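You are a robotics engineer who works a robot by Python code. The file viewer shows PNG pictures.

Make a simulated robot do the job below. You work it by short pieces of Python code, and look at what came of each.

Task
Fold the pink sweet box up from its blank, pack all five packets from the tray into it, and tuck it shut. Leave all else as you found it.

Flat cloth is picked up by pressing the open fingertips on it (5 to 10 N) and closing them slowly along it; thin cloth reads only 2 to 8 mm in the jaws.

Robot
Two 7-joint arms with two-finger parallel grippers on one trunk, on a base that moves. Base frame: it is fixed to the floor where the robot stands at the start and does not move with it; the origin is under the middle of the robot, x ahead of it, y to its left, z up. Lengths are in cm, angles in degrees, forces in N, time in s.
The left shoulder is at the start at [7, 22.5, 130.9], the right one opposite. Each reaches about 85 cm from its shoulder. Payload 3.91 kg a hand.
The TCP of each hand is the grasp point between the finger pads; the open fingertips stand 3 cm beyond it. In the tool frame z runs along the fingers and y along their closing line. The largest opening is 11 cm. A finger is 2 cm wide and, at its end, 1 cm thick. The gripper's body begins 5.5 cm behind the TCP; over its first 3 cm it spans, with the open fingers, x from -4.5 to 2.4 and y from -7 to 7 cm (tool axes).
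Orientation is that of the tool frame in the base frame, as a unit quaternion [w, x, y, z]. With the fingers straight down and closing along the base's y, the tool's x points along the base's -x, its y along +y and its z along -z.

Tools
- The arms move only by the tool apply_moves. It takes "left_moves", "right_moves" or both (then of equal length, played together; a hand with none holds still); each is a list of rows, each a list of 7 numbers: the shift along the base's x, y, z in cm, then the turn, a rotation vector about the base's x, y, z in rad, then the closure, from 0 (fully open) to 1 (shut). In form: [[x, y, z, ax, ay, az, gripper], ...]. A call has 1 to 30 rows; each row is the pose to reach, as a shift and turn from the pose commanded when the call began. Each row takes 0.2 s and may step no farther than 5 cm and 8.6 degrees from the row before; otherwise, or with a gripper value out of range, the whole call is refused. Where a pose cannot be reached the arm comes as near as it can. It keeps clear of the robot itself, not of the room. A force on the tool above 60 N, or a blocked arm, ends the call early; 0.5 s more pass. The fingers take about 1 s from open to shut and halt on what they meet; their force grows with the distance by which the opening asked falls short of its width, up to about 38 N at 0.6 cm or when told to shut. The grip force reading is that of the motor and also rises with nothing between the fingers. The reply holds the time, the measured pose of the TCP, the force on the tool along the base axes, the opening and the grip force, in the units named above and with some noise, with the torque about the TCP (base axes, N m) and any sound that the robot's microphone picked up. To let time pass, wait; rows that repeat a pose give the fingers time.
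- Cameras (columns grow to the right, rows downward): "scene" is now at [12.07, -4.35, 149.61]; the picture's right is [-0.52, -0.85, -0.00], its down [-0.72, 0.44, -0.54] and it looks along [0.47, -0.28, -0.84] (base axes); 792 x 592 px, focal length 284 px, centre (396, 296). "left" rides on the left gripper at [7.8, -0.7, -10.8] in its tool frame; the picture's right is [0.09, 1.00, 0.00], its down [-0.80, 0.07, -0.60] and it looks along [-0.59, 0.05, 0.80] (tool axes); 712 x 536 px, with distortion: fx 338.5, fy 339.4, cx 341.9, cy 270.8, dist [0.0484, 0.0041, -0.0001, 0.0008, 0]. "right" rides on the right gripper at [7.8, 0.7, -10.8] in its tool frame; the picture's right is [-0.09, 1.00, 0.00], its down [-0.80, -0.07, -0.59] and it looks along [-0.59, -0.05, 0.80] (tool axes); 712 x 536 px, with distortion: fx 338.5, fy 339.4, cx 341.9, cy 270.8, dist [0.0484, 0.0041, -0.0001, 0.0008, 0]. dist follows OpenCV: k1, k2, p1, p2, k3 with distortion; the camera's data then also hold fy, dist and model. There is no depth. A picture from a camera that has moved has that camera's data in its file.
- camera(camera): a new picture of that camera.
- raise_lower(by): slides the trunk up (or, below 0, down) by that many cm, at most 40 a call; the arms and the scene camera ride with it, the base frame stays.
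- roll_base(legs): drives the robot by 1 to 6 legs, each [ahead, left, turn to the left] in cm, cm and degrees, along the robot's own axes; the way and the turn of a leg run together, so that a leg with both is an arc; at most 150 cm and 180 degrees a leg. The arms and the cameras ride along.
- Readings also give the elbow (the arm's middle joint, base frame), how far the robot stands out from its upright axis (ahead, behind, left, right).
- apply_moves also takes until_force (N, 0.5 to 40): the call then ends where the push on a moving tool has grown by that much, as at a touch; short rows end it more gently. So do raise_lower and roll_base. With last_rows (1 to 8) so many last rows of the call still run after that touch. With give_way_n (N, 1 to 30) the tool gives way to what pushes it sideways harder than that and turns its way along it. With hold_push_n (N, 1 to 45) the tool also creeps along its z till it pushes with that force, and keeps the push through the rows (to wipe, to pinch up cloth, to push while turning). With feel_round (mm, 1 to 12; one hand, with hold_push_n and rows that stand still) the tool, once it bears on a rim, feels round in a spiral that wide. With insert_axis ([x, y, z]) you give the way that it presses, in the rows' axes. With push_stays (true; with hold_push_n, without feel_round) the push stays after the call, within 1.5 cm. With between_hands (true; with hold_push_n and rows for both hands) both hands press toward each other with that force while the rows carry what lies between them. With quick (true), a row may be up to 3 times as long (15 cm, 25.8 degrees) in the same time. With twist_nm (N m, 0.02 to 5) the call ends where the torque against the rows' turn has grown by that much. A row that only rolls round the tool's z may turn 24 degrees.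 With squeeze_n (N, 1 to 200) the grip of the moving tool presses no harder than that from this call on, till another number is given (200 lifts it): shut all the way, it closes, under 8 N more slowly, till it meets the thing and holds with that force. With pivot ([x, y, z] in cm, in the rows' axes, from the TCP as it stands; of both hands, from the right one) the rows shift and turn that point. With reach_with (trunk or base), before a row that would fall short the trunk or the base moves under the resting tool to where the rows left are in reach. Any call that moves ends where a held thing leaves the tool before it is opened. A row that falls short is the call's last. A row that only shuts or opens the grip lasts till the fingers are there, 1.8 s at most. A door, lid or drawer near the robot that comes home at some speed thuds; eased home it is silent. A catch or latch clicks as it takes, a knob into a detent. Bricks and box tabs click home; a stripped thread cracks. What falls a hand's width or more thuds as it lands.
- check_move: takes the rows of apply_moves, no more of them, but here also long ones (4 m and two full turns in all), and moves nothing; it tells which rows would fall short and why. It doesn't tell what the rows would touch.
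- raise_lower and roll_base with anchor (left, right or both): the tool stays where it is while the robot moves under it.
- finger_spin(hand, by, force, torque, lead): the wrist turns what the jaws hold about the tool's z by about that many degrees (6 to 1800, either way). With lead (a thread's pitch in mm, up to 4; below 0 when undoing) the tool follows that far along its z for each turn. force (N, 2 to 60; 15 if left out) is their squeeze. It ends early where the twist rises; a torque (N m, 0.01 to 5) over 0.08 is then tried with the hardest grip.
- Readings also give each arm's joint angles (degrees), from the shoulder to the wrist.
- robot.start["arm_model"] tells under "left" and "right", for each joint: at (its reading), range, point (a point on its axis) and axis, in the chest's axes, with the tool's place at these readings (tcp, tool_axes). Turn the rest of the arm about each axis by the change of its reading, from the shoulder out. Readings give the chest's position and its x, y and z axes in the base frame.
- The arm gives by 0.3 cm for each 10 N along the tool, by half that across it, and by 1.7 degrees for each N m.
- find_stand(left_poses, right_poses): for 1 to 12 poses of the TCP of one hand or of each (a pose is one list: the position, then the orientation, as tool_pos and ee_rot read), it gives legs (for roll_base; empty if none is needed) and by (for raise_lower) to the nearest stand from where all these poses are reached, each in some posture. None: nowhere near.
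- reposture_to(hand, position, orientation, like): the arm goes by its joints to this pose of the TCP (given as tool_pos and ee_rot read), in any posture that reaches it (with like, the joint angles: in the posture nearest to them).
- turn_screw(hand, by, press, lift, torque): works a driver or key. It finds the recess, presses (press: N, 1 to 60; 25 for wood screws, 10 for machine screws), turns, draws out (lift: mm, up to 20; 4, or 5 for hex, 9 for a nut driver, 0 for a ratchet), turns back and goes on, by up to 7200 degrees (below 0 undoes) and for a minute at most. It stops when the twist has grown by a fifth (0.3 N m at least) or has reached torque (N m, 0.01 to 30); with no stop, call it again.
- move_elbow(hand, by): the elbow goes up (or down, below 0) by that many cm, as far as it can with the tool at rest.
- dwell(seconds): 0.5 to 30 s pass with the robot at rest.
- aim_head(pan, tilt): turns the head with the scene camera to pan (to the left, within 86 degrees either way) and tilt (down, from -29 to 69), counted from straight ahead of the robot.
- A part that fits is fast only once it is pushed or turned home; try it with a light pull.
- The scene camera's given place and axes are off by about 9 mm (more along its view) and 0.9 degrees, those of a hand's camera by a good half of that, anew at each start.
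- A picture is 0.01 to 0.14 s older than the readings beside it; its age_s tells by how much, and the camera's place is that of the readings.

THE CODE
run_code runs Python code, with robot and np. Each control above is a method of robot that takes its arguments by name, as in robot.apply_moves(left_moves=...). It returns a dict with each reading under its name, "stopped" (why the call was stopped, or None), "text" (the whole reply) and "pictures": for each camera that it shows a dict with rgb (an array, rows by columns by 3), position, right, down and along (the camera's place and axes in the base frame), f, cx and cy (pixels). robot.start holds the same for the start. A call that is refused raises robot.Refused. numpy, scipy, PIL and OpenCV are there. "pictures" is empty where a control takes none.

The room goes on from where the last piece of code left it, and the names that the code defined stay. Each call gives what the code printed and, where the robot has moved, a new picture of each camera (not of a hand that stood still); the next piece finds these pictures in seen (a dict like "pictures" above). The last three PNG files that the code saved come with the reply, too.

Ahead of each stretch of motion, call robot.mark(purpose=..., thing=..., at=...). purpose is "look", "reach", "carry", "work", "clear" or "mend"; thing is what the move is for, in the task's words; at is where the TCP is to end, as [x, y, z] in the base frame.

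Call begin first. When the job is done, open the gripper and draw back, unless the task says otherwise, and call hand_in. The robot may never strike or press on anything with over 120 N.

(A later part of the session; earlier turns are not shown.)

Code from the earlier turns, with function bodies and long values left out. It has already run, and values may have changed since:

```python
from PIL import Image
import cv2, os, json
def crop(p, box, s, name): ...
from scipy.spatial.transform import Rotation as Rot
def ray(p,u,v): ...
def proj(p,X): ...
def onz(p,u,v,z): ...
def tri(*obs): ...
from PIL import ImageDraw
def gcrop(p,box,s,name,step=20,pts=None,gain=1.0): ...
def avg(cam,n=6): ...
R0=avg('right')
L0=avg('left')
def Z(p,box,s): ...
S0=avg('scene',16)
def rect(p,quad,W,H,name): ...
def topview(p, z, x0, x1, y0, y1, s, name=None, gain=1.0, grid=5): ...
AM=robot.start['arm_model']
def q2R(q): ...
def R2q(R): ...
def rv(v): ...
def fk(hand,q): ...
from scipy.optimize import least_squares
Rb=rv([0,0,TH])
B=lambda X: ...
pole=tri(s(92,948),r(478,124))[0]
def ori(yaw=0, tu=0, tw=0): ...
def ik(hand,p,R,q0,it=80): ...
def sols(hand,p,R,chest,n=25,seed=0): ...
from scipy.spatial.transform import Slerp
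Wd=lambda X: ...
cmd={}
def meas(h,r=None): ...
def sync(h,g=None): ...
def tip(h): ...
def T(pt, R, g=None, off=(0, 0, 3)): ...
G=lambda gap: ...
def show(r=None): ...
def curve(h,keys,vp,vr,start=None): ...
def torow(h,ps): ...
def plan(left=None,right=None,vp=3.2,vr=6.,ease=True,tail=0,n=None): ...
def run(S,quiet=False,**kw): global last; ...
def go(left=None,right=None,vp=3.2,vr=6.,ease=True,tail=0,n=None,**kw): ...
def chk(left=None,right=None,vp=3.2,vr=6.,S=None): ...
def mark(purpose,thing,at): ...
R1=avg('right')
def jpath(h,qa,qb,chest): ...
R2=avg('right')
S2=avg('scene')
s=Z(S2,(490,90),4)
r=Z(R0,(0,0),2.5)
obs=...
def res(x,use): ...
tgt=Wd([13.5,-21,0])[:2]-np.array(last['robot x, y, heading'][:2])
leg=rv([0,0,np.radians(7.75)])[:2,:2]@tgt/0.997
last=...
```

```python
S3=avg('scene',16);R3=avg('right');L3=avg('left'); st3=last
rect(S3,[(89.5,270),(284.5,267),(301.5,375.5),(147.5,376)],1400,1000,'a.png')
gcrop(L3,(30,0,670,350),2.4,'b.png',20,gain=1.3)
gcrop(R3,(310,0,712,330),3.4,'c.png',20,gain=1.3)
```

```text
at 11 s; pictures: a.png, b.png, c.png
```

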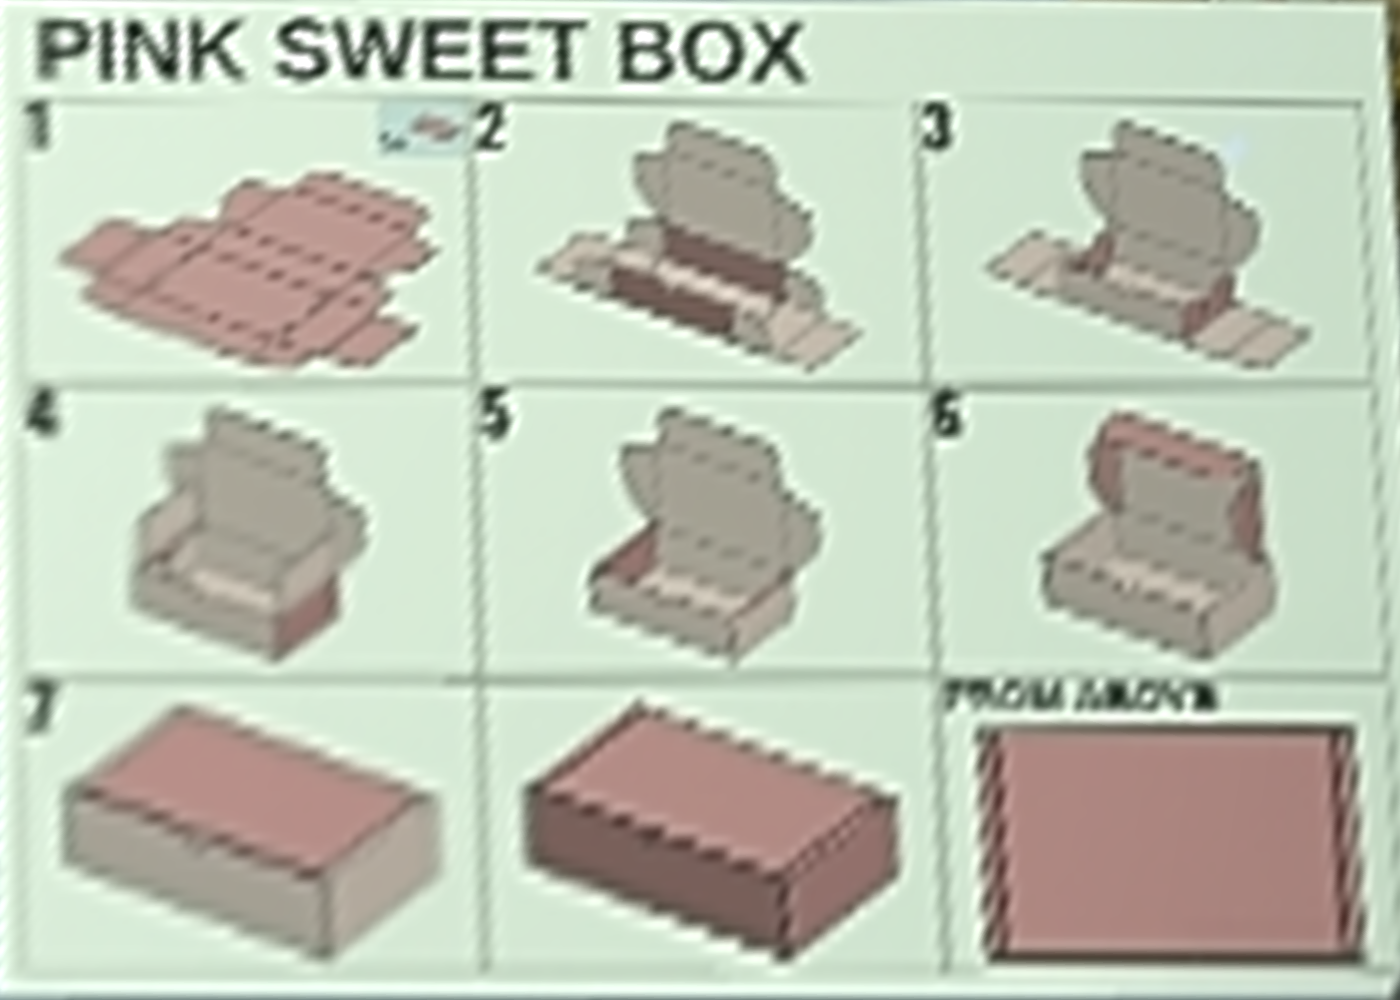

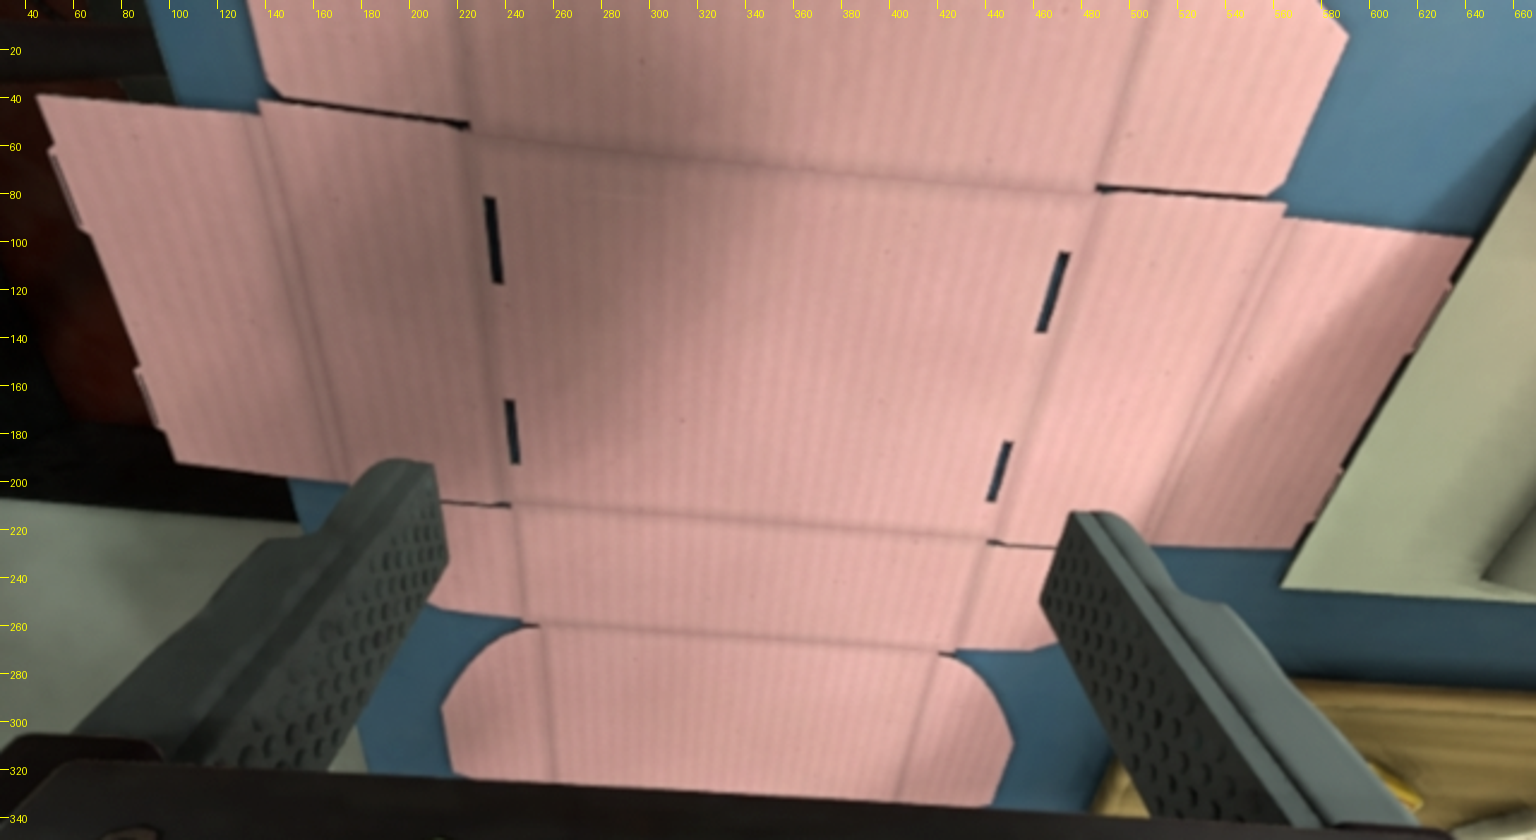

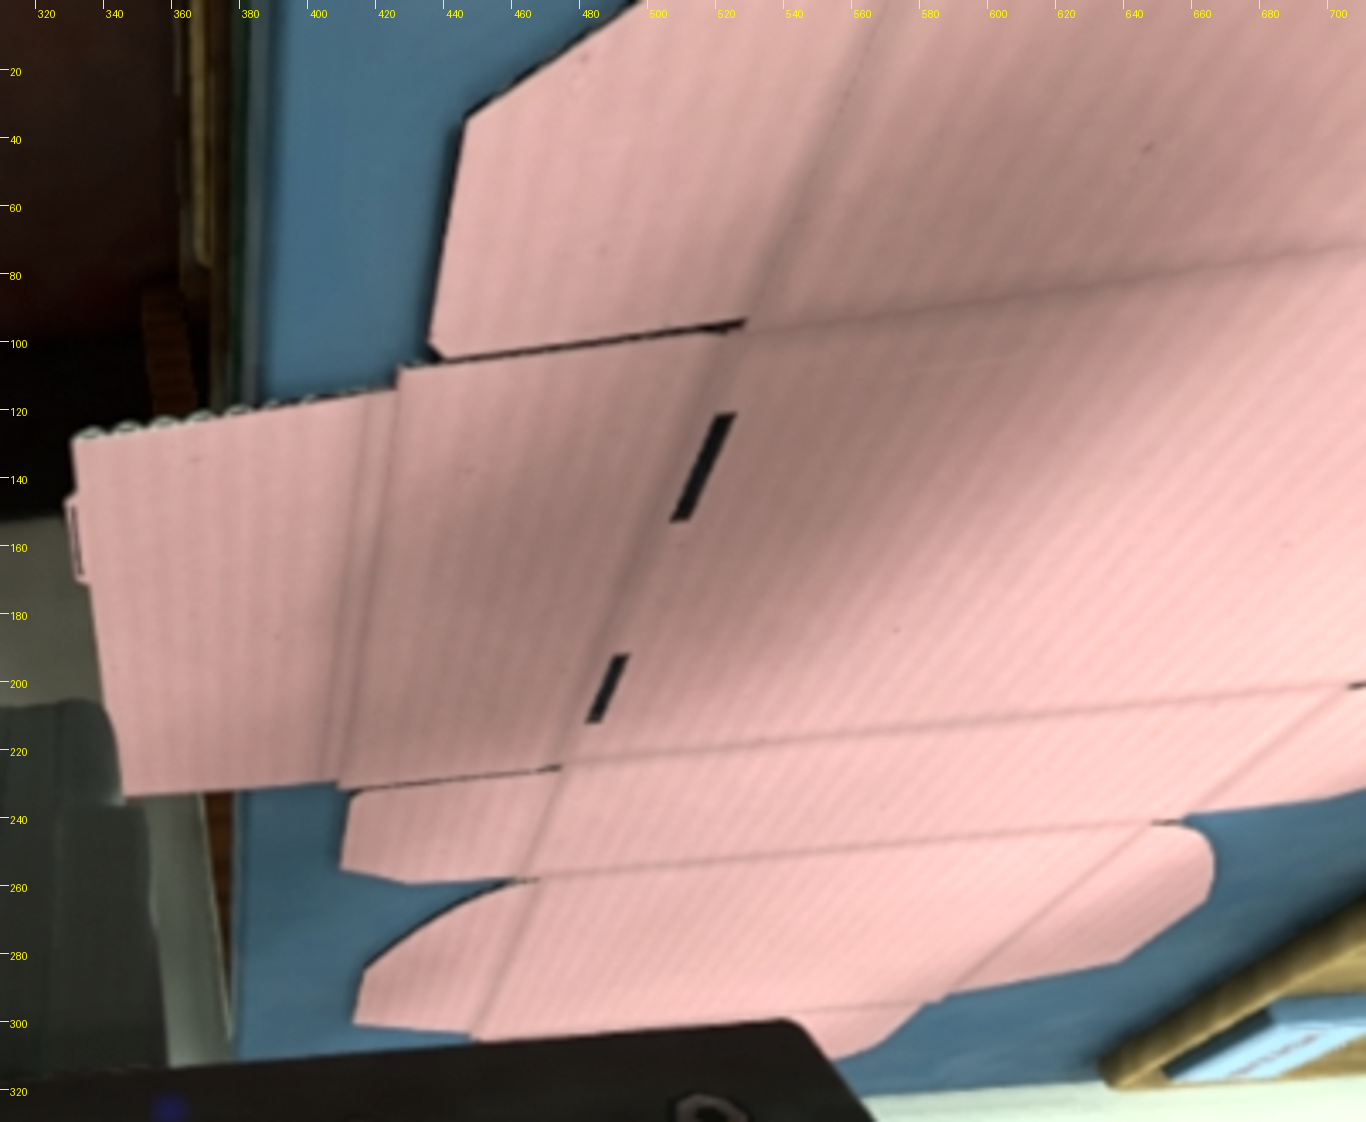

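```python
FE={'so':(4.7,10.4),'si':(2.1,10.4),'cut':(6.9,10.7),'iw':(6.5,24),'ow':(6.9,17.5),'ear':(11.5,16.7),'fw':(13.2,10.8),'lc':(13.2,9.8),'df':(24,15)}
OB=[]
def add(p,cam,box,s,txt):
    z=Z(p,box,s)
    for t in txt.split(';'):
        n,sd,x,y=t.split(); OB.append((cam,p,n,(1 if sd[1]=='B' else -1),(1 if sd[0]=='L' else -1),z(float(x),float(y))[1:]))
add(L3,'left',(30,0),2.4,'so RF 489 197;si RF 497 283;si RB 509 400;so RB 516 464;so LF 1065 253;si LF 1041 332;si LB 1008 442;so LB 991 501;cut RF 470 125;cut RB 511 506;cut LF 1096 188;cut LB 987 542;iw RF 36 95;iw RB 176 462;iw LF 1474 239;iw LB 1293 549;ow RF 258 100;ow LF 1286 204;ear LF 1350 36;lc RB 539 626;lc LB 938 653')
add(R3,'right',(310,0),3.4,'so RF 727 413;si RF 679 521;si RB 622 654;so RB 593 722;cut RF 745 324;cut RB 561 767;cut LB 1349 686;iw RF 72 440;iw RB 125 797;ow RF 398 368;ow RB 338 790;ear RF 467 119;ear RB 341 868;lc RB 539 880;lc LB 1152 823;df RB 354 1022;df LB 1121 961')
add(R2,'right',(0,80),2,'so RF 179 239;si RF 206 280;si RB 241 337;so RB 259 365;cut RF 145 202;cut RB 264 384;fw RF 48 54;fw LF 707 143;ear LF 841 192;iw LF 938 286;ow LF 814 264')
add(R1,'right',(0,170),3,'so RF 333 341;si RF 347 395;cut RF 309 297;ear RF 65 167;fw RF 268 149;ow RF 99 274')
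add(R0,'right',(210,60),2.6,'so RF 405 322;si RF 392 384;si RB 371 472;so RB 361 521;so LF 885 397;si LF 851 452;cut RF 407 269;cut RB 344 553;cut LF 921 352;iw RF 47 227;iw RB 55 502;ow RF 232 241;ow RB 204 535;ear RF 258 115;ear LF 1147 268;ear RB 206 607;fw RF 447 92;fw LF 1020 194;iw LF 1221 414;ow LF 1075 376')
add(L0,'left',(0,20),2.2,'so LF 184 323;si LF 190 380;si LB 197 459;so LB 200 503;cut LF 192 283;fw LF 177 122;ear LF 357 237;ow LF 365 341')
add(S0,'scene',(330,200),7,'so RF 875 645;si RF 855 597;si RB 818 524;so RB 799 478;so LF 429 756;si LF 413 706;si LB 387 628;so LB 375 581;cut RF 905 679;cut RB 790 446;cut LF 433 799;cut LB 357 548;fw LF 472 922;iw RF 1177 598;iw LF 117 862;iw LB 70 628;ear RF 1075 728;ear LF 312 922;ear RB 881 351;ear LB 203 508;df RB 762 188;df LB 188 314')
FT=[]
for cam,p,st,box,s,L in(('left',L3,st3,(30,0),2.4,[(1,-1,433,464),(-1,-1,449,561),(1,1,1070,512),(-1,1,1040,601)]),('right',R0,robot.start,(210,60),2.6,[(1,1,609,351),(-1,1,600,447)]),('right',R0,robot.start,(0,0),2.5,[(1,-1,503,547),(-1,-1,533,628)])):
    for sx,sy,X,Y in L: FT.append((cam,p,st,sx,sy,Z(p,box,s)(X,Y)[1:]))
def corr(p,x):
    M=np.array([p['right'],p['down'],p['along']],float).T; q=dict(p)
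    U_,_,V_=np.linalg.svd(M); M=U_@V_
    q['position']=np.array(p['position'])+M@x[:3]; M2=M@rv(np.radians(x[3:])); q['right'],q['down'],q['along']=M2.T; return q
names=list(FE); ci={'left':0,'right':6,'scene':12}
def unpack(x): return x[18:22],dict(zip(names,x[24:].reshape(-1,2)))
def res(x):
    (u0,w0,z0,yaw),fe=unpack(x); Ry=rv([0,0,np.radians(yaw)]); out=[]; cache={}
    for cam,p,n,su,sw,uv in OB:
        if id(p) not in cache: cache[id(p)]=corr(p,x[ci[cam]:ci[cam]+6])
        X=Wd(Ry@[su*fe[n][0],sw*fe[n][1],0]+[u0,w0,z0]); out+=list((proj(cache[id(p)],X)[0]-uv)/(.7 if cam!='scene' else .4))
    for cam,p,st,sx,sy,uv in FT:
        X=np.array(st[cam+'_tool_pos'])+q2R(st[cam+'_ee_rot'])@[sx*x[22],sy*5.5,x[23]]; out+=list((proj(cache[id(p)],X)[0]-uv)/2.5)
    pr=np.r_[[.35]*3,[.4]*3,[.35]*3,[.4]*3,[.6,.6,1],[.7]*3]
    return np.r_[out,x[:18]/pr,(x[22]-1)/.2,(x[23]-3)/.15]
x0=np.r_[np.zeros(18),61,-22,74,0,1,3,np.array([FE[n] for n in names]).ravel()]
f=least_squares(res,x0,loss='soft_l1'); x=f.x
print(x[:18].reshape(3,6)); print(x[18:24]); print(unpack(x)[1]); print(np.sqrt(np.mean(f.fun[:2*len(OB)]**2)),f.fun[2*len(OB):])
print(np.sqrt(np.diag(np.linalg.inv(f.jac.T@f.jac)))[:24])
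CAL={c:x[i:i+6].copy() for c,i in ci.items()}; BA=x.copy()
```

```text
[[-0.06  0.25  0.86 -0.3  -0.18  0.42]
 [ 0.67  0.56 -0.35  0.15  0.43  1.3 ]
 [ 0.09  0.47  1.89 -0.24 -0.99  0.66]]
[ 60.51 -20.23  74.25  -0.32   0.92   2.66]
{'so': array([ 4.85, 10.2 ]), 'si': array([ 2.15, 10.21]), 'cut': array([ 6.85, 10.59]), 'iw': array([ 6.1, 24. ]), 'ow': array([ 6.79, 17.24]), 'ear': array([11.18, 16.8 ]), 'fw': array([12.9 , 10.58]), 'lc': array([13.16,  9.79]), 'df': array([23.35, 15.17])}
0.603921070295948 [-0.48 -0.27 -0.46 -0.63 -0.34 -0.5  -0.5  -0.64  0.53 -0.25  0.62 -0.43 -0.05  0.09  0.49  0.64 -0.16  0.71  2.47 -0.76 -0.45  1.06  1.92  1.59 -1.01  0.38
  1.06  3.24  0.16  0.78  1.89 -0.34 -1.41  0.94 -0.42 -2.25]
[0.07 0.11 0.07 0.19 0.11 0.06 0.05 0.11 0.06 0.13 0.06 0.04 0.39 0.43 0.22 0.28 0.25 0.12 0.07 0.05 0.07 0.05 0.05 0.14]
at 11 s; pictures: none, as the robot has not moved
```

```python
def inb(p,cam):
    q=corr(p,CAL[cam])
    for k in('position','right','down','along'): q[k]=B(q[k])
    return q
def snap(cam,n=4): return inb(avg(cam,n),cam)
topview(inb(L3,'left'),74.25,46,88,-48,8,26,'a.png',1.4,grid=2)
topview(inb(R0,'right'),74.25,42,76,-48,8,26,'b.png',1.3,grid=2)
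topview(inb(S0,'scene'),74.25,42,104,-48,12,18,'c.png',1.5,grid=2)
```

```text
at 11 s; pictures: a.png, b.png, c.png
```

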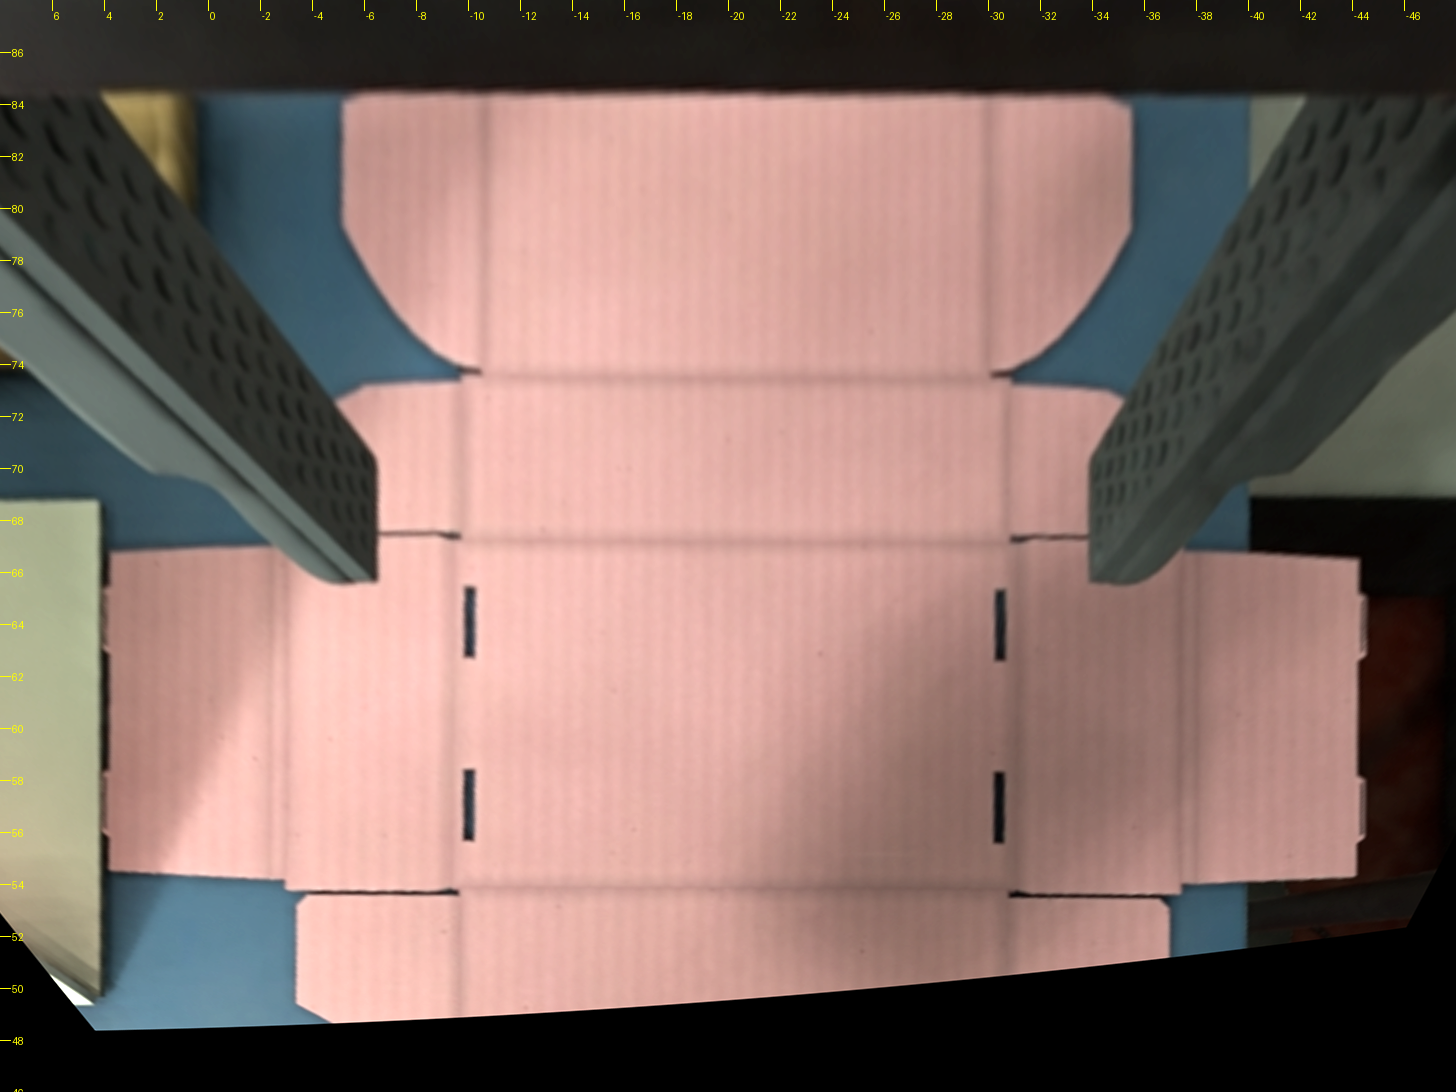

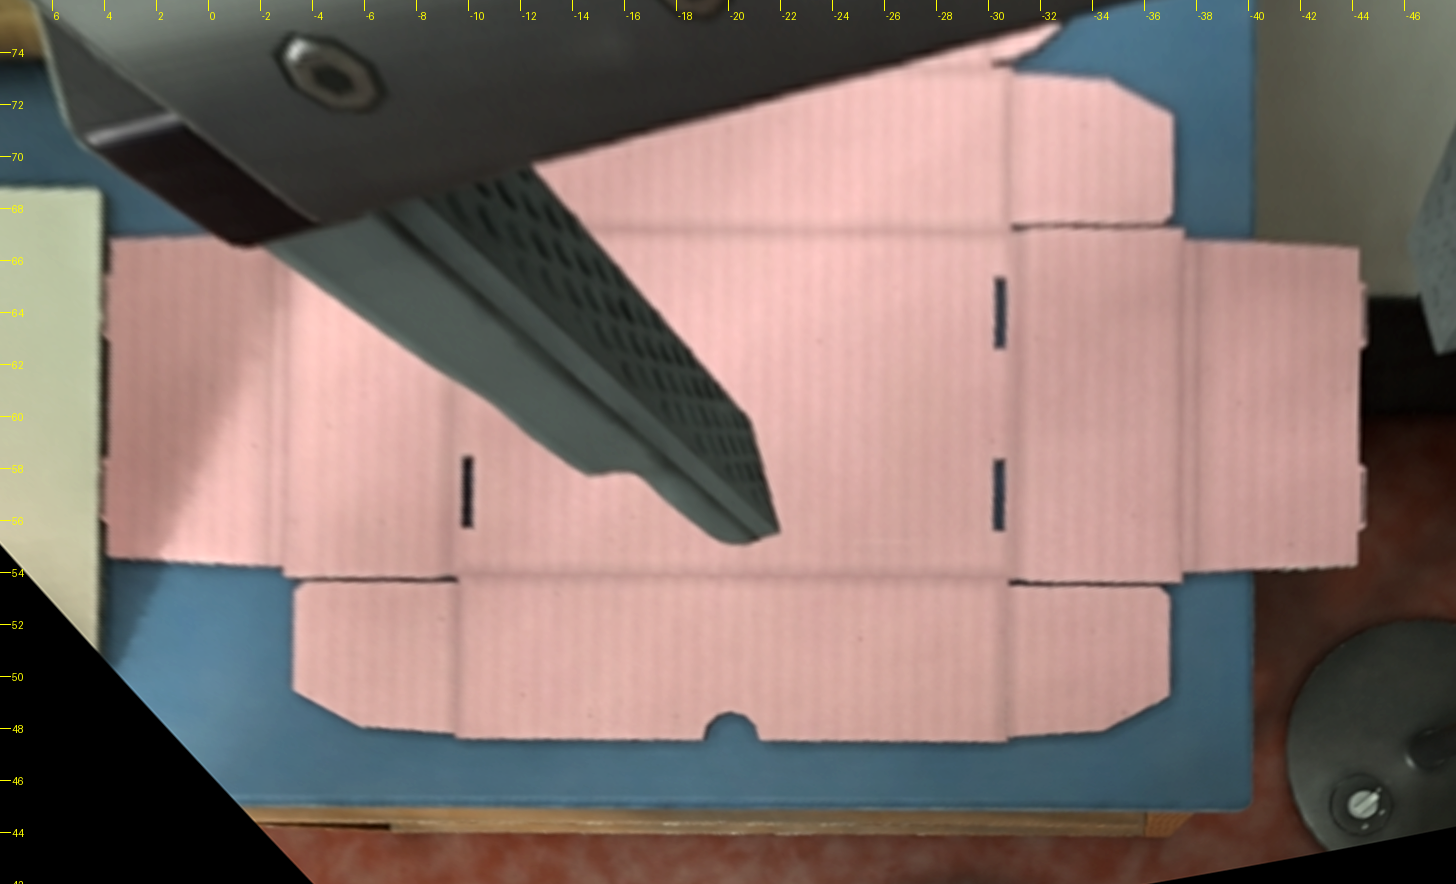

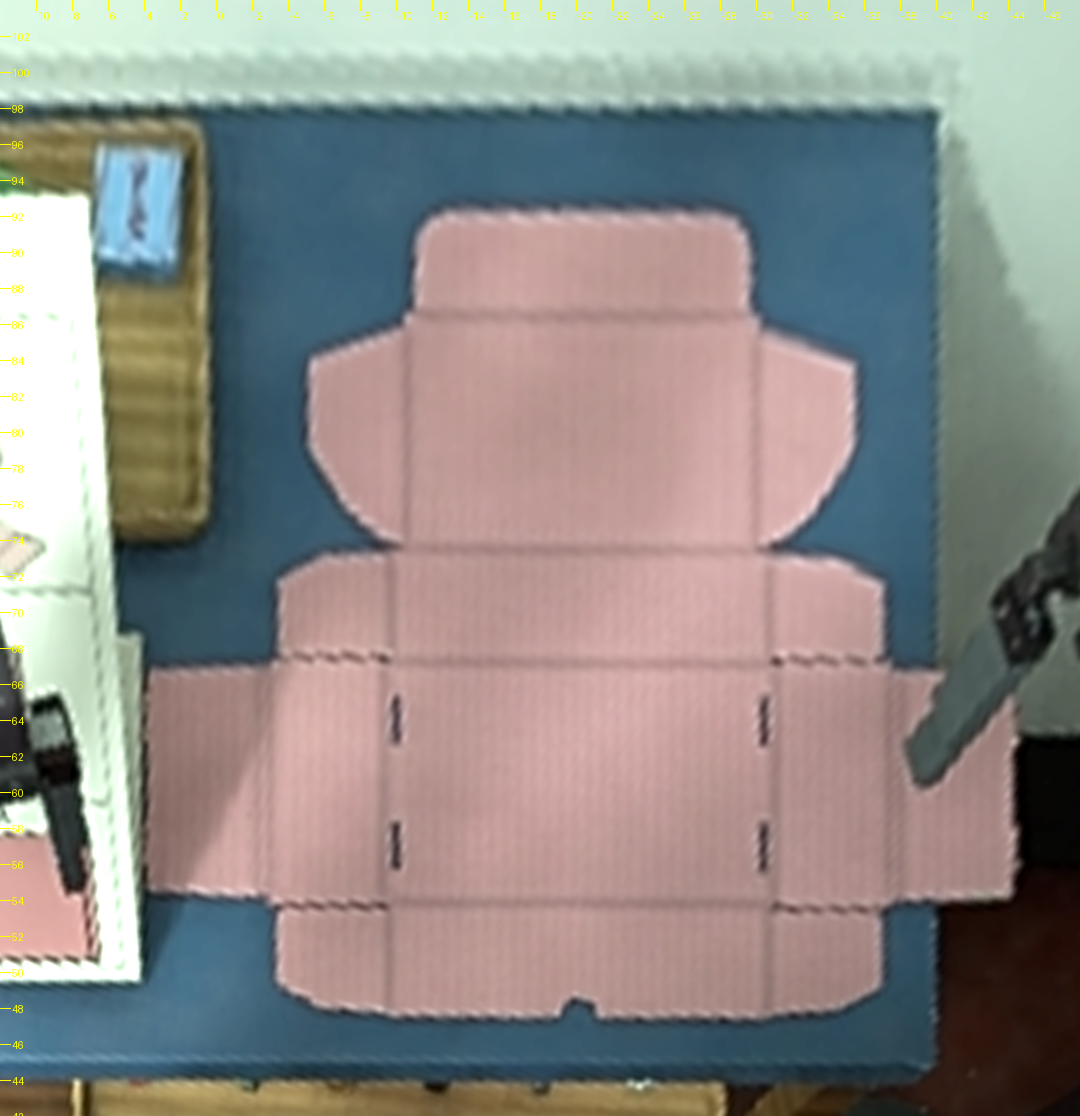

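```python
ZT=74.1   # bench top (to be refined by touch)
BX=dict(u=60.5,w=-20.2,yaw=-.3,z=74.18,F=0,K=0,eFR=0,eFL=0,eKR=0,eKL=0,oR=0,oL=0,sR=0,sL=0,iR=0,iL=0,lid=0,tuck=0,dR=0,dL=0)
def H(R=np.eye(3),t=(0,0,0)):
    M=np.eye(4);M[:3,:3]=R;M[:3,3]=t;return M
def hinge(p,a,deg):
    R=rv(np.array(a,float)*np.radians(deg)); p=np.array(p,float); return H(R,p-R@p)
def frames(b):
    M={'base':H(rv([0,0,np.radians(b['yaw'])]),(b['u'],b['w'],b['z']))}
    M['F']=M['base']@hinge((-6.65,0,0),(0,1,0),b['F']); M['K']=M['base']@hinge((6.65,0,0),(0,-1,0),b['K'])
    M['lid']=M['K']@hinge((13.0,0,0),(0,-1,0),b['lid']); M['tuck']=M['lid']@hinge((26.0,0,0),(0,-1,0),b['tuck'])
    for n,s in(('L',1),('R',-1)):
        M['eF'+n]=M['F']@hinge((0,10.5*s,0),(s,0,0),b['eF'+n]); M['eK'+n]=M['K']@hinge((0,10.5*s,0),(s,0,0),b['eK'+n])
        M['o'+n]=M['base']@hinge((0,10.9*s,0),(s,0,0),b['o'+n]); M['s'+n]=M['o'+n]@hinge((0,17.2*s,0),(s,0,0),b['s'+n]); M['i'+n]=M['s'+n]@hinge((0,17.78*s,0),(s,0,0),b['i'+n])
        M['d'+n]=M['lid']@hinge((0,9.7*s,0),(s,0,0),b['d'+n])
    return M
POLY={'base':[(-6.65,-10.9),(6.65,-10.9),(6.65,10.9),(-6.65,10.9)],'F':[(-6.65,-10.55),(-6.65,10.55),(-12.92,10.55),(-12.92,1.05),(-12.2,.75),(-11.87,0),(-12.2,-.75),(-12.92,-1.05),(-12.92,-10.55)],
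'K':[(6.65,-10.55),(13,-10.55),(13,10.55),(6.65,10.55)],'lid':[(13,-9.7),(26,-9.7),(26,9.7),(13,9.7)],
'tuck':[(26,-9.4),(30.5,-9.2),(31.5,-8.7),(31.9,-7.6),(31.9,7.6),(31.5,8.7),(30.5,9.2),(26,9.4)]}
for n,s in(('L',1),('R',-1)):
    ear=[(6.92,10.5),(6.92,16.4),(7.3,16.8),(11.18,16.8),(12.55,14.3),(12.8,10.5)]
    POLY['eF'+n]=[(-a,s*b) for a,b in ear]; POLY['eK'+n]=[(a,s*b) for a,b in ear]
    POLY['o'+n]=[(a,s*b) for a,b in[(-6.79,10.9),(6.79,10.9),(6.79,17.2),(-6.79,17.2)]]
    POLY['s'+n]=[(a,s*b) for a,b in[(-6.45,17.2),(6.45,17.2),(6.45,17.78),(-6.45,17.78)]]
    POLY['i'+n]=[(a,s*b) for a,b in[(-6.42,17.78),(6.42,17.78),(6.1,24),(4.75,24),(4.65,24.28),(2.35,24.28),(2.25,24),(-2.25,24),(-2.35,24.28),(-4.65,24.28),(-4.75,24),(-6.1,24)]]
    POLY['d'+n]=[(a,s*b) for a,b in[(13.3,9.7),(13.4,10.6),(14.1,11.8),(15.2,12.85),(16.8,14.05),(18.7,15.2),(23.35,15.2),(25.3,9.7)]]
def bp(panel,U,W,n=0,b=None): return (frames(b or BX)[panel]@[U,W,n,1])[:3]
def boxpolys(b=None):
    M=frames(b or BX); return {k:(np.c_[np.array(v),np.zeros(len(v)),np.ones(len(v))]@M[k].T)[:,:3] for k,v in POLY.items()}
def handboxes(h,g):
    a=5.5*(1-g); L=[]
    for s in(1,-1):
        L+=[('tip',(0,s*(a+.5),2.1),(1,.5,.9)),('fing',(0,s*(a+.75),-2.15),(1.05,.75,3.35))]
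    L+=[('body',(-1.05,0,-7),(3.45,7,1.5)),('body2',(-.5,0,-10.5),(4,5.5,2)),('wrist',(0,0,-14.5),(4,4,2.5)),('cam',(8.6,.7 if h=='right' else -.7,-11.8),(2.3,2.1,2.3)),('brk',(5.5,0,-13.5),(2,1.2,1.5))]
    return L
SG=np.array([[i,j,k] for i in(-1,1) for j in(-1,1) for k in(-1,1)]); ED=[(a,b) for a in range(8) for b in range(a) if bin(a^b).count('1')==1]
def overlay(p,box,s,name,b=None,hands=True,gain=1.3,panels=None,pts=None,step=20):
    a=np.clip(p['rgb'].astype(float)*gain,0,255).astype(np.uint8)
    im=Image.fromarray(a).crop(box); im=im.resize((int(im.width*s),int(im.height*s)),Image.BICUBIC); d=ImageDraw.Draw(im)
    def line(A,Bq,col):
        X=A+(Bq-A)*np.linspace(0,1,12)[:,None]; V=X-p['position']; ok=(V@p['along'])>.45*np.linalg.norm(V,axis=1)
        uv=(proj(p,X)+.5-box[:2])*s
        for i in range(11):
            if ok[i] and ok[i+1]: d.line([tuple(uv[i]),tuple(uv[i+1])],fill=col)
    for k,P in boxpolys(b).items():
        if panels is None or k in panels:
            for i in range(len(P)): line(P[i],P[i-1],(0,255,0))
    if hands:
        for h in cmd:
            pp,R=meas(h); g=G(last[h+'_finger_gap'])
            for n,c,hs in handboxes(h,g):
                C=pp+(np.array(c)+SG*hs)@R.T
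                for i,j in ED: line(C[i],C[j],(0,255,255))
    if pts is not None:
        for u,v in (proj(p,pts)+.5-box[:2])*s: d.ellipse([u-3,v-3,u+3,v+3],outline=(255,255,0))
    if step:
        for x in range((box[0]//step+1)*step,box[2],step): X=(x+.5-box[0])*s; d.line([(X,0),(X,8)],fill=(255,255,0)); d.text((X+2,8),str(x),fill=(255,255,0))
        for y in range((box[1]//step+1)*step,box[3],step): Y=(y+.5-box[1])*s; d.line([(0,Y),(8,Y)],fill=(255,255,0)); d.text((10,Y-4),str(y),fill=(255,255,0))
    im.save(name)
s3=inb(S3,'scene'); s2=inb(S2,'scene'); s0=inb(S0,'scene')
overlay(s3,(230,170,680,440),3.3,'a.png',gain=1.6)
print('sheet',tri((s0,120,275),(s3,89.5,270)),tri((s0,318.5,234),(s3,284.5,267)),tri((s0,348,338.5),(s3,301.5,375.5)))
print('rail',tri((s0,254,199),(s3,252.5,208)),tri((s0,448,165),(s3,464,205)))
print('hub',tri((s2,607.5,215),(s3,633,325)))
```

```text
sheet (array([ 64.41,  46.06, 100.74]), [0.08052574032480225, 0.08052574032482088]) (array([ 65.02,   4.11, 100.01]), [0.03436586040718857, 0.03436586040717775]) (array([48.23,  4.16, 77.24]), [0.28178520116713335, 0.28178520116711714])
rail (array([91.58, 21.22, 93.84]), [0.03425703028218601, 0.03425703028217006]) (array([ 90.44, -38.81,  94.08]), [0.47901570718321096, 0.47901570718319525])
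hub (array([ 50.49, -63.01, 100.28]), [0.151219141926995, 0.1512191419269919])
at 11 s; pictures: a.png
```

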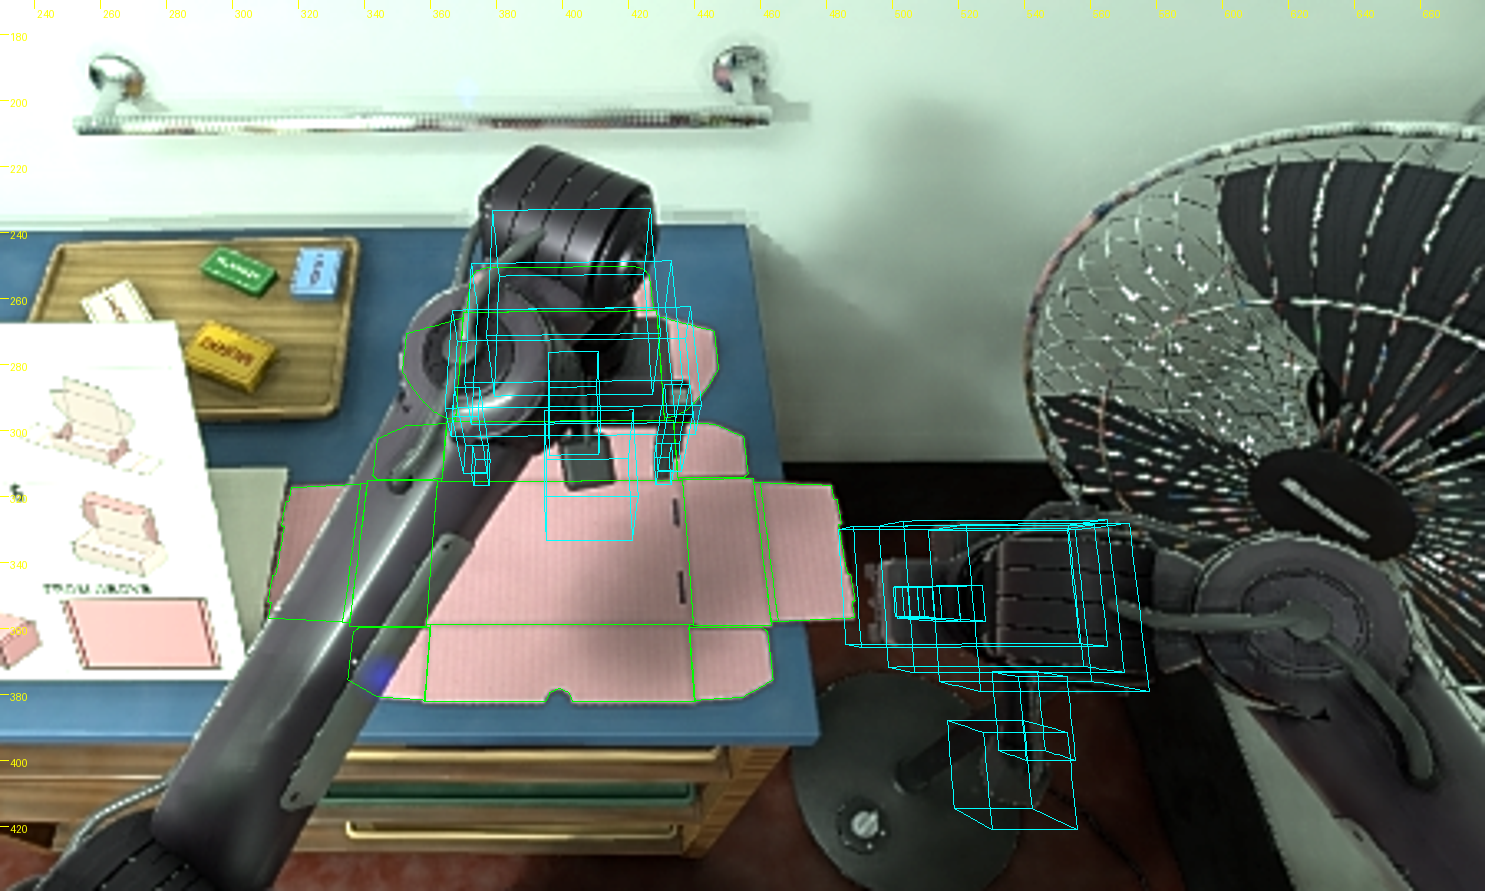

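```python
sa=Z(s2,(490,90),4); sb=Z(s3,(230,170),3.3)
obs=[sa(*a) for a in[(1003,360),(960,238),(860,152),(700,102),(540,107),(370,157),(235,252),(155,370),(146,480),(190,585),(300,672),(450,714),(640,705),(820,632),(935,540)]]+[sb(*a) for a in[(1028,360),(1050,275),(1100,212),(1200,157),(1330,130),(1440,132),(1045,450)]]
def res(x):
    az,el=x[3:5]; n=np.array([np.cos(el)*np.cos(az),np.cos(el)*np.sin(az),np.sin(el)]); c=x[:3]; out=[]
    for o in obs:
        O,dd=ray(*o); X=O+dd*((c-O)@n)/(dd@n); out.append(np.linalg.norm(X-c)-x[5])
    return out
f=least_squares(res,[53,-66,100,2.27,0,20]); print(f.x,np.degrees(f.x[3:5]),np.abs(f.fun).max())
FC=f.x[:3]; FN=np.array([np.cos(f.x[3]),np.sin(f.x[3]),0]); FR=f.x[5]+.5; hb=(np.array([50.5,-63,100.3])-FC)@FN; print(hb)
fa=np.cross(FN,[0,0,1])
ENV={'fan':np.array([FC+r*(np.cos(t)*fa+np.sin(t)*np.array([0,0,1]))+FN*(hb+.3)*np.sqrt(max(0,1-(r/FR)**4)) for r in np.r_[np.arange(0,FR-2,2),FR-1.5,FR-.5,FR] for t in np.linspace(0,2*np.pi,int(4*r)+1)]),
'sheet':np.array([np.array([49,w,74.5])+a*np.array([16,0,26]) for w in np.arange(4,47,1.5) for a in np.linspace(0,1,24)]),
'rail':np.array([[90.5,w,94] for w in np.arange(-40,22,1.)]),
'wall':np.array([[98.5,w,z] for w in np.arange(-44,40,2.) for z in np.arange(74,125,2.)]),
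'bench':np.array([[u,w,ZT] for u in np.arange(45,98,1.) for w in np.arange(-40,30,1.)])}
from matplotlib.path import Path as MP
```

```text
[ 53.91 -66.97  99.35   2.26   0.01  20.46] [129.59   0.65] 0.13645628172825042
5.236839642918846
Traceback (most recent call last):
  File "code21", line 17, in <module>
    from matplotlib.path import Path as MP
ModuleNotFoundError: No module named 'matplotlib'
at 11 s; pictures: none, as the robot has not moved
```

```python
PP={}
for k,v in POLY.items():
    v=np.array(v,np.float32); pts=[]
    for i in range(len(v)):
        n=int(np.linalg.norm(v[i]-v[i-1])/.3)+1; pts+=list(v[i-1]+(v[i]-v[i-1])*(np.arange(n)/n)[:,None])
    for a in np.arange(v[:,0].min(),v[:,0].max(),.6):
        for b in np.arange(v[:,1].min(),v[:,1].max(),.6):
            if cv2.pointPolygonTest(v,(float(a),float(b)),False)>0: pts.append((a,b))
    PP[k]=np.c_[np.array(pts),np.zeros(len(pts)),np.ones(len(pts))]
def sdbox(X,c,hs):
    d=np.abs(X-c)-hs; return np.linalg.norm(np.maximum(d,0),axis=1)+np.minimum(d.max(1),0)
def sdcap(X,a,b,r):
    t=np.clip((X-a)@(b-a)/max((b-a)@(b-a),1e-9),0,1); return np.linalg.norm(X-a-t[:,None]*(b-a),axis=1)-r
def chestT():
    return B(last['chest position']), Rb.T@np.array(last['chest axes']).T
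def armq(h,ps,q0,dz=0):
    c,Rc=chestT(); c=c+[0,0,dz]; q,e=ik(h,Rc.T@(ps[0]-c),Rc.T@ps[1],q0); _,_,pts,ax=fk(h,q); return q,e,pts@Rc.T+c,ax@Rc.T
def parts(h,ps,arm):
    L=[(n,(lambda X,c=np.array(c),hs=np.array(hs):sdbox((X-ps[0])@ps[1],c,hs))) for n,c,hs in handboxes(h,ps[2])]
    if arm is not None:
        pts,ax=arm
        for n,a,b,r in(('j6',pts[5]-ax[5]*1.5,pts[5]+ax[5]*1.5,4.6),('j5',pts[4]-ax[4]*1.5,pts[4]+ax[4]*1.5,4.6),('fore',pts[3],pts[4],4.),('elbow',pts[3],pts[1],5.5)):
            L.append((n,lambda X,a=a,b=b,r=r:sdcap(X,a,b,r)))
    return L
FACE=np.array([[i,j,k] for i in np.linspace(-1,1,7) for j in np.linspace(-1,1,7) for k in np.linspace(-1,1,5) if max(abs(i),abs(j),abs(k))>.99])
SPH=np.random.RandomState(0).randn(80,3); SPH/=np.linalg.norm(SPH,axis=1)[:,None]
def cloud(h,ps,arm):
    X=[ps[0]+(np.array(c)+FACE*hs)@ps[1].T for n,c,hs in handboxes(h,ps[2])]
    if arm is not None:
        pts=arm[0]; X+=[pts[5]+SPH*5.3,pts[4]+SPH*5.3]+[pts[3]+(pts[4]-pts[3])*a+SPH*4 for a in np.linspace(0,1,8)]
    return np.vstack(X)
def clear(S,bs=None,dz=0,thr=2.5,every=1,skip=(),verbose=False,q0=None):
    N=len(next(iter(S.values()))); q={h:np.array((q0 or {}).get(h,last[h+'_joint angles']),float) for h in cmd}; best={}; mq={h:(999,) for h in cmd}
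    for i in range(N):
        ps={h:(S[h][i] if h in S else cmd[h]) for h in cmd}; A={}
        for h in cmd:
            q[h],e,pts,ax=armq(h,ps[h],q[h],dz); A[h]=(pts,ax); lim=np.array(AM[h]['range']); m=np.minimum(q[h]-lim[:,0],lim[:,1]-q[h])
            if m.min()-e*10<mq[h][0]: mq[h]=(round(m.min()-e*10),'j%d'%(m.argmin()+1),i)
        if i%every and i<N-1: continue
        b=BX if bs is None else (bs[i] if isinstance(bs,list) else bs); M=frames(b)
        E=dict(ENV); E.update({k:(PP[k]@M[k].T)[:,:3] for k in PP})
        for h in S:
            o='left' if h=='right' else 'right'; E2=dict(E); E2['other']=cloud(o,ps[o],A[o])
            allX=np.vstack(list(E2.values())); idx=np.r_[0,np.cumsum([len(v) for v in E2.values()])]
            for n,fn in parts(h,ps[h],A[h]):
                d=np.minimum.reduceat(fn(allX),idx[:-1])
                for k,dd in zip(E2,d):
                    t=thr*(2.5 if k in('fan',) else 1.6 if k in('other','sheet','rail','wall') else (.4 if n in('tip','fing') else 1))
                    if dd<t and k not in skip and dd<best.get((h,k,n),(99,))[0]: best[(h,k,n)]=(round(float(dd),1),i)
    for h in S:
        print(h,'margin',mq[h],'q end',q[h].round())
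        ks=sorted({k[1] for k in best if k[0]==h})
        for k in ks: print('    ',k,{kk[2]:v for kk,v in best.items() if kk[:2]==(h,k)})
    return q
b1=dict(BX,u=54.5,w=-26,yaw=0)
hold=T((51,-25,74.25),ori(0,40,0),G(9))
for dz in(0,-7):
  for yaw in(0,90,-90):
    print('dz',dz,'yaw',yaw)
    S={'right':[],'left':[]};bs=[]
    for th in np.arange(0,131,10):
        b=dict(b1,K=th); R=ori(yaw,15,22); S['right'].append(T(bp('dR',21,-15.2,0,b)+R[:,2]*1.5+[0,-1,0],R,1)); S['left'].append(hold); bs.append(b)
    clear(S,bs,dz,q0={'right':[20,20,-30,80,-20,-50,20-yaw],'left':[20,0,-25,80,-10,-60,30]},skip=('base',))
```

```text
dz 0 yaw 0
right margin (0, 'j5', 8) q end [-11.  34.   1. 109. -75. -37.  90.]
     bench {'tip': (1.0, 0)}
     dR {'tip': (-0.4, 8), 'fing': (-0.2, 13)}
     fan {'body2': (-0.0, 7), 'wrist': (-0.1, 5), 'cam': (4.5, 3), 'brk': (3.6, 4), 'j6': (-2.3, 3), 'j5': (-4.2, 8), 'fore': (-3.7, 0), 'body': (0.3, 7)}
left margin (27, 'j5', 0) q end [  9.   9. -82.  81.  56. -53.  31.]
     bench {'tip': (-0.1, 13), 'fing': (0.9, 13)}
dz 0 yaw 90
right margin (0, 'j5', 8) q end [-11.  34.   1. 109. -76. -37.   0.]
     bench {'tip': (1.0, 0)}
     dR {'tip': (-0.4, 8), 'fing': (0.1, 10)}
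     fan {'body2': (1.8, 7), 'wrist': (-0.1, 5), 'cam': (-1.6, 4), 'brk': (-1.0, 5), 'j6': (-2.3, 3), 'j5': (-4.2, 8), 'fore': (-3.7, 0), 'body': (4.1, 8)}
left margin (27, 'j5', 0) q end [  9.   9. -82.  81.  56. -53.  31.]
     bench {'tip': (-0.1, 13), 'fing': (0.9, 13)}
dz 0 yaw -90
right margin (-19, 'j5', 10) q end [-11.  19.  12. 108. -84. -46. 172.]
     bench {'tip': (1.0, 0)}
     dR {'tip': (-0.4, 8), 'fing': (0.1, 10)}
     fan {'body2': (0.8, 7), 'wrist': (-0.1, 5), 'j6': (-2.3, 3), 'j5': (-4.2, 7), 'fore': (-3.7, 0), 'body': (2.3, 8)}
left margin (27, 'j5', 0) q end [  9.   9. -82.  81.  56. -53.  31.]
     bench {'tip': (-0.1, 13), 'fing': (0.9, 13)}
dz -7 yaw 0
right margin (0, 'j2', 13) q end [ -10.  -23.   16.  125.   27. -104.  -47.]
     bench {'tip': (1.0, 0)}
     dR {'tip': (-0.4, 8), 'fing': (-0.2, 13)}
     fan {'body2': (-0.0, 7), 'wrist': (-0.1, 5), 'cam': (4.5, 3), 'brk': (3.6, 4), 'j6': (-2.5, 5), 'j5': (-3.6, 5), 'fore': (-3.6, 2), 'body': (0.3, 7)}
     other {'fore': (2.4, 6), 'elbow': (0.9, 6)}
left margin (13, 'j5', 0) q end [ 24.  12. -98.  93.  71. -71.  29.]
     bench {'tip': (-0.1, 13), 'fing': (0.9, 13)}
     other {'j6': (2.4, 7)}
dz -7 yaw 90
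right margin (0, 'j2', 13) q end [ -10.  -23.   16.  125.   27. -104. -137.]
     bench {'tip': (1.0, 0)}
     dR {'tip': (-0.4, 8), 'fing': (0.1, 10)}
     fan {'body2': (1.8, 7), 'wrist': (-0.1, 5), 'cam': (-1.6, 4), 'brk': (-1.0, 5), 'j6': (-2.5, 5), 'j5': (-3.6, 5), 'fore': (-3.6, 2), 'body': (4.1, 8)}
     other {'fore': (2.4, 6), 'elbow': (0.9, 6)}
left margin (13, 'j5', 0) q end [ 24.  12. -98.  93.  71. -71.  29.]
     bench {'tip': (-0.1, 13), 'fing': (0.9, 13)}
     other {'j6': (2.4, 7)}
dz -7 yaw -90
right margin (0, 'j2', 13) q end [ -10.  -23.   16.  125.   27. -104.   43.]
     bench {'tip': (1.0, 0)}
     dR {'tip': (-0.4, 8), 'fing': (0.1, 10)}
     fan {'body2': (0.8, 7), 'wrist': (-0.1, 5), 'j6': (-2.5, 5), 'j5': (-3.6, 5), 'fore': (-3.6, 2), 'body': (2.3, 8)}
     other {'fore': (2.4, 6), 'elbow': (0.9, 6)}
left margin (13, 'j5', 0) q end [ 24.  12. -98.  93.  71. -71.  29.]
     bench {'tip': (-0.1, 13), 'fing': (0.9, 13)}
     other {'j6': (2.4, 7)}
at 11 s; pictures: none, as the robot has not moved
```

```python
def ob(yaw=0,tu=0,tw=0,b=None): return rv([0,0,np.radians((b or BX)['yaw'])])@ori(yaw,tu,tw)
b1=dict(BX,u=53,w=-21.3,yaw=13)
for k in('iL','iR','F','dL','tuck'): print(k,boxpolys(b1)[k][:,:2].round(1).tolist())
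hold=T(bp('base',-3.8,0,.08,b1),ob(0,40,0,b1),G(9),off=(1,0,3))
for dz in(0,-5):
    print('dz',dz)
    R=ob(90,0,0,b1); st=T(bp('dR',21,-16.7,4,b1),R,1)
    S=plan(left=[hold],right=[(st[0]+[-10,0,5],Slerp([0,1],Rot.from_matrix([cmd['right'][1],R]))(.5).as_matrix(),1),st]); q=clear(S,b1,dz,every=2)
    S={'right':[],'left':[]};bs=[]
    for th in np.arange(0,131,10):
        b=dict(b1,K=th); R=ob(90,np.interp(th,[0,20,90,130],[0,10,15,10]),np.interp(th,[0,10,60],[0,20,25]),b1); S['right'].append(T(bp('dR',21,-15.2,0,b)+R[:,2]*1.5+R[:,0],R,1)); S['left'].append(hold); bs.append(b)
    clear(S,bs,dz,q0=q,skip=('base',))
```

```text
iL [[42.7, -5.4], [55.3, -2.5], [53.5, 3.5], [52.2, 3.2], [52.1, 3.4], [49.8, 2.9], [49.8, 2.6], [45.4, 1.6], [45.2, 1.8], [43.0, 1.3], [43.0, 1.0], [41.7, 0.7]]
iR [[50.7, -40.1], [63.3, -37.2], [64.3, -43.3], [63.0, -43.6], [63.0, -43.9], [60.8, -44.4], [60.6, -44.2], [56.2, -45.2], [56.2, -45.5], [53.9, -46.0], [53.8, -45.8], [52.5, -46.1]]
F [[48.9, -33.1], [44.1, -12.5], [38.0, -13.9], [40.2, -23.2], [40.9, -23.3], [41.4, -24.0], [41.3, -24.8], [40.6, -25.2], [42.8, -34.5]]
dL [[63.8, -8.9], [63.7, -8.0], [64.1, -6.6], [64.9, -5.4], [66.2, -3.8], [67.8, -2.3], [72.3, -1.2], [75.5, -6.2]]
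tuck [[80.4, -24.6], [84.8, -23.4], [85.6, -22.7], [85.8, -21.5], [82.4, -6.7], [81.7, -5.7], [80.6, -5.5], [76.2, -6.3]]
dz 0
left margin (3, 'j6', 0) q end [  37.   13. -112.   87.   32.  -82.   91.]
     base {'tip': (0.2, 20)}
     bench {'tip': (0.2, 20)}
     other {'tip': (3.2, 6), 'fing': (1.5, 6), 'body': (1.0, 6), 'body2': (2.5, 6)}
right margin (0, 'j4', 18) q end [ 59.  -6. -14.   6. -21. -63. -72.]
     other {'body': (0.9, 6), 'body2': (1.1, 6), 'wrist': (2.7, 6)}
right margin (-24, 'j4', 0) q end [  -3.  -23.   16.  105.   25. -102. -146.]
     bench {'tip': (-0.2, 0), 'fing': (0.4, 0)}
     dR {'tip': (-0.4, 8), 'fing': (0.1, 13)}
     fan {'cam': (0.8, 9), 'j6': (3.4, 7), 'brk': (3.6, 8), 'wrist': (6.0, 10)}
left margin (33, 'j6', 13) q end [  37.   13. -112.   87.   32.  -82.   91.]
     bench {'tip': (0.2, 13)}
     lid {'body': (2.5, 13), 'body2': (2.5, 13)}
     tuck {'body2': (2.5, 13), 'j6': (1.9, 13)}
dz -5
left margin (-16, 'j6', 0) q end [  42.   16. -110.   98.   16.  -89.  103.]
     base {'tip': (0.2, 20)}
     bench {'tip': (0.2, 20)}
     other {'tip': (3.2, 6), 'fing': (1.5, 6), 'body': (1.0, 6), 'body2': (2.5, 6)}
right margin (0, 'j4', 20) q end [ 68.  -4. -30.   2. -51. -56. -41.]
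     fan {'elbow': (6.0, 6)}
     other {'body': (0.9, 6), 'body2': (1.1, 6), 'wrist': (2.7, 6)}
right margin (0, 'j5', 10) q end [ 17.  46. -26. 105. -81. -19.  13.]
     bench {'tip': (-0.2, 0), 'fing': (0.4, 0)}
     dR {'tip': (-0.4, 8), 'fing': (0.1, 13)}
     fan {'j5': (-0.9, 7), 'fore': (-0.2, 5), 'cam': (0.8, 9), 'brk': (3.6, 8), 'j6': (4.5, 7), 'wrist': (6.0, 10), 'elbow': (6.2, 8)}
left margin (26, 'j6', 13) q end [  42.   16. -110.   98.   16.  -89.  103.]
     bench {'tip': (0.2, 13)}
     lid {'body': (2.5, 13), 'body2': (2.5, 13)}
     tuck {'body2': (2.5, 13), 'j6': (1.9, 13), 'j5': (1.0, 13), 'fore': (1.8, 13)}
at 11 s; pictures: none, as the robot has not moved
```

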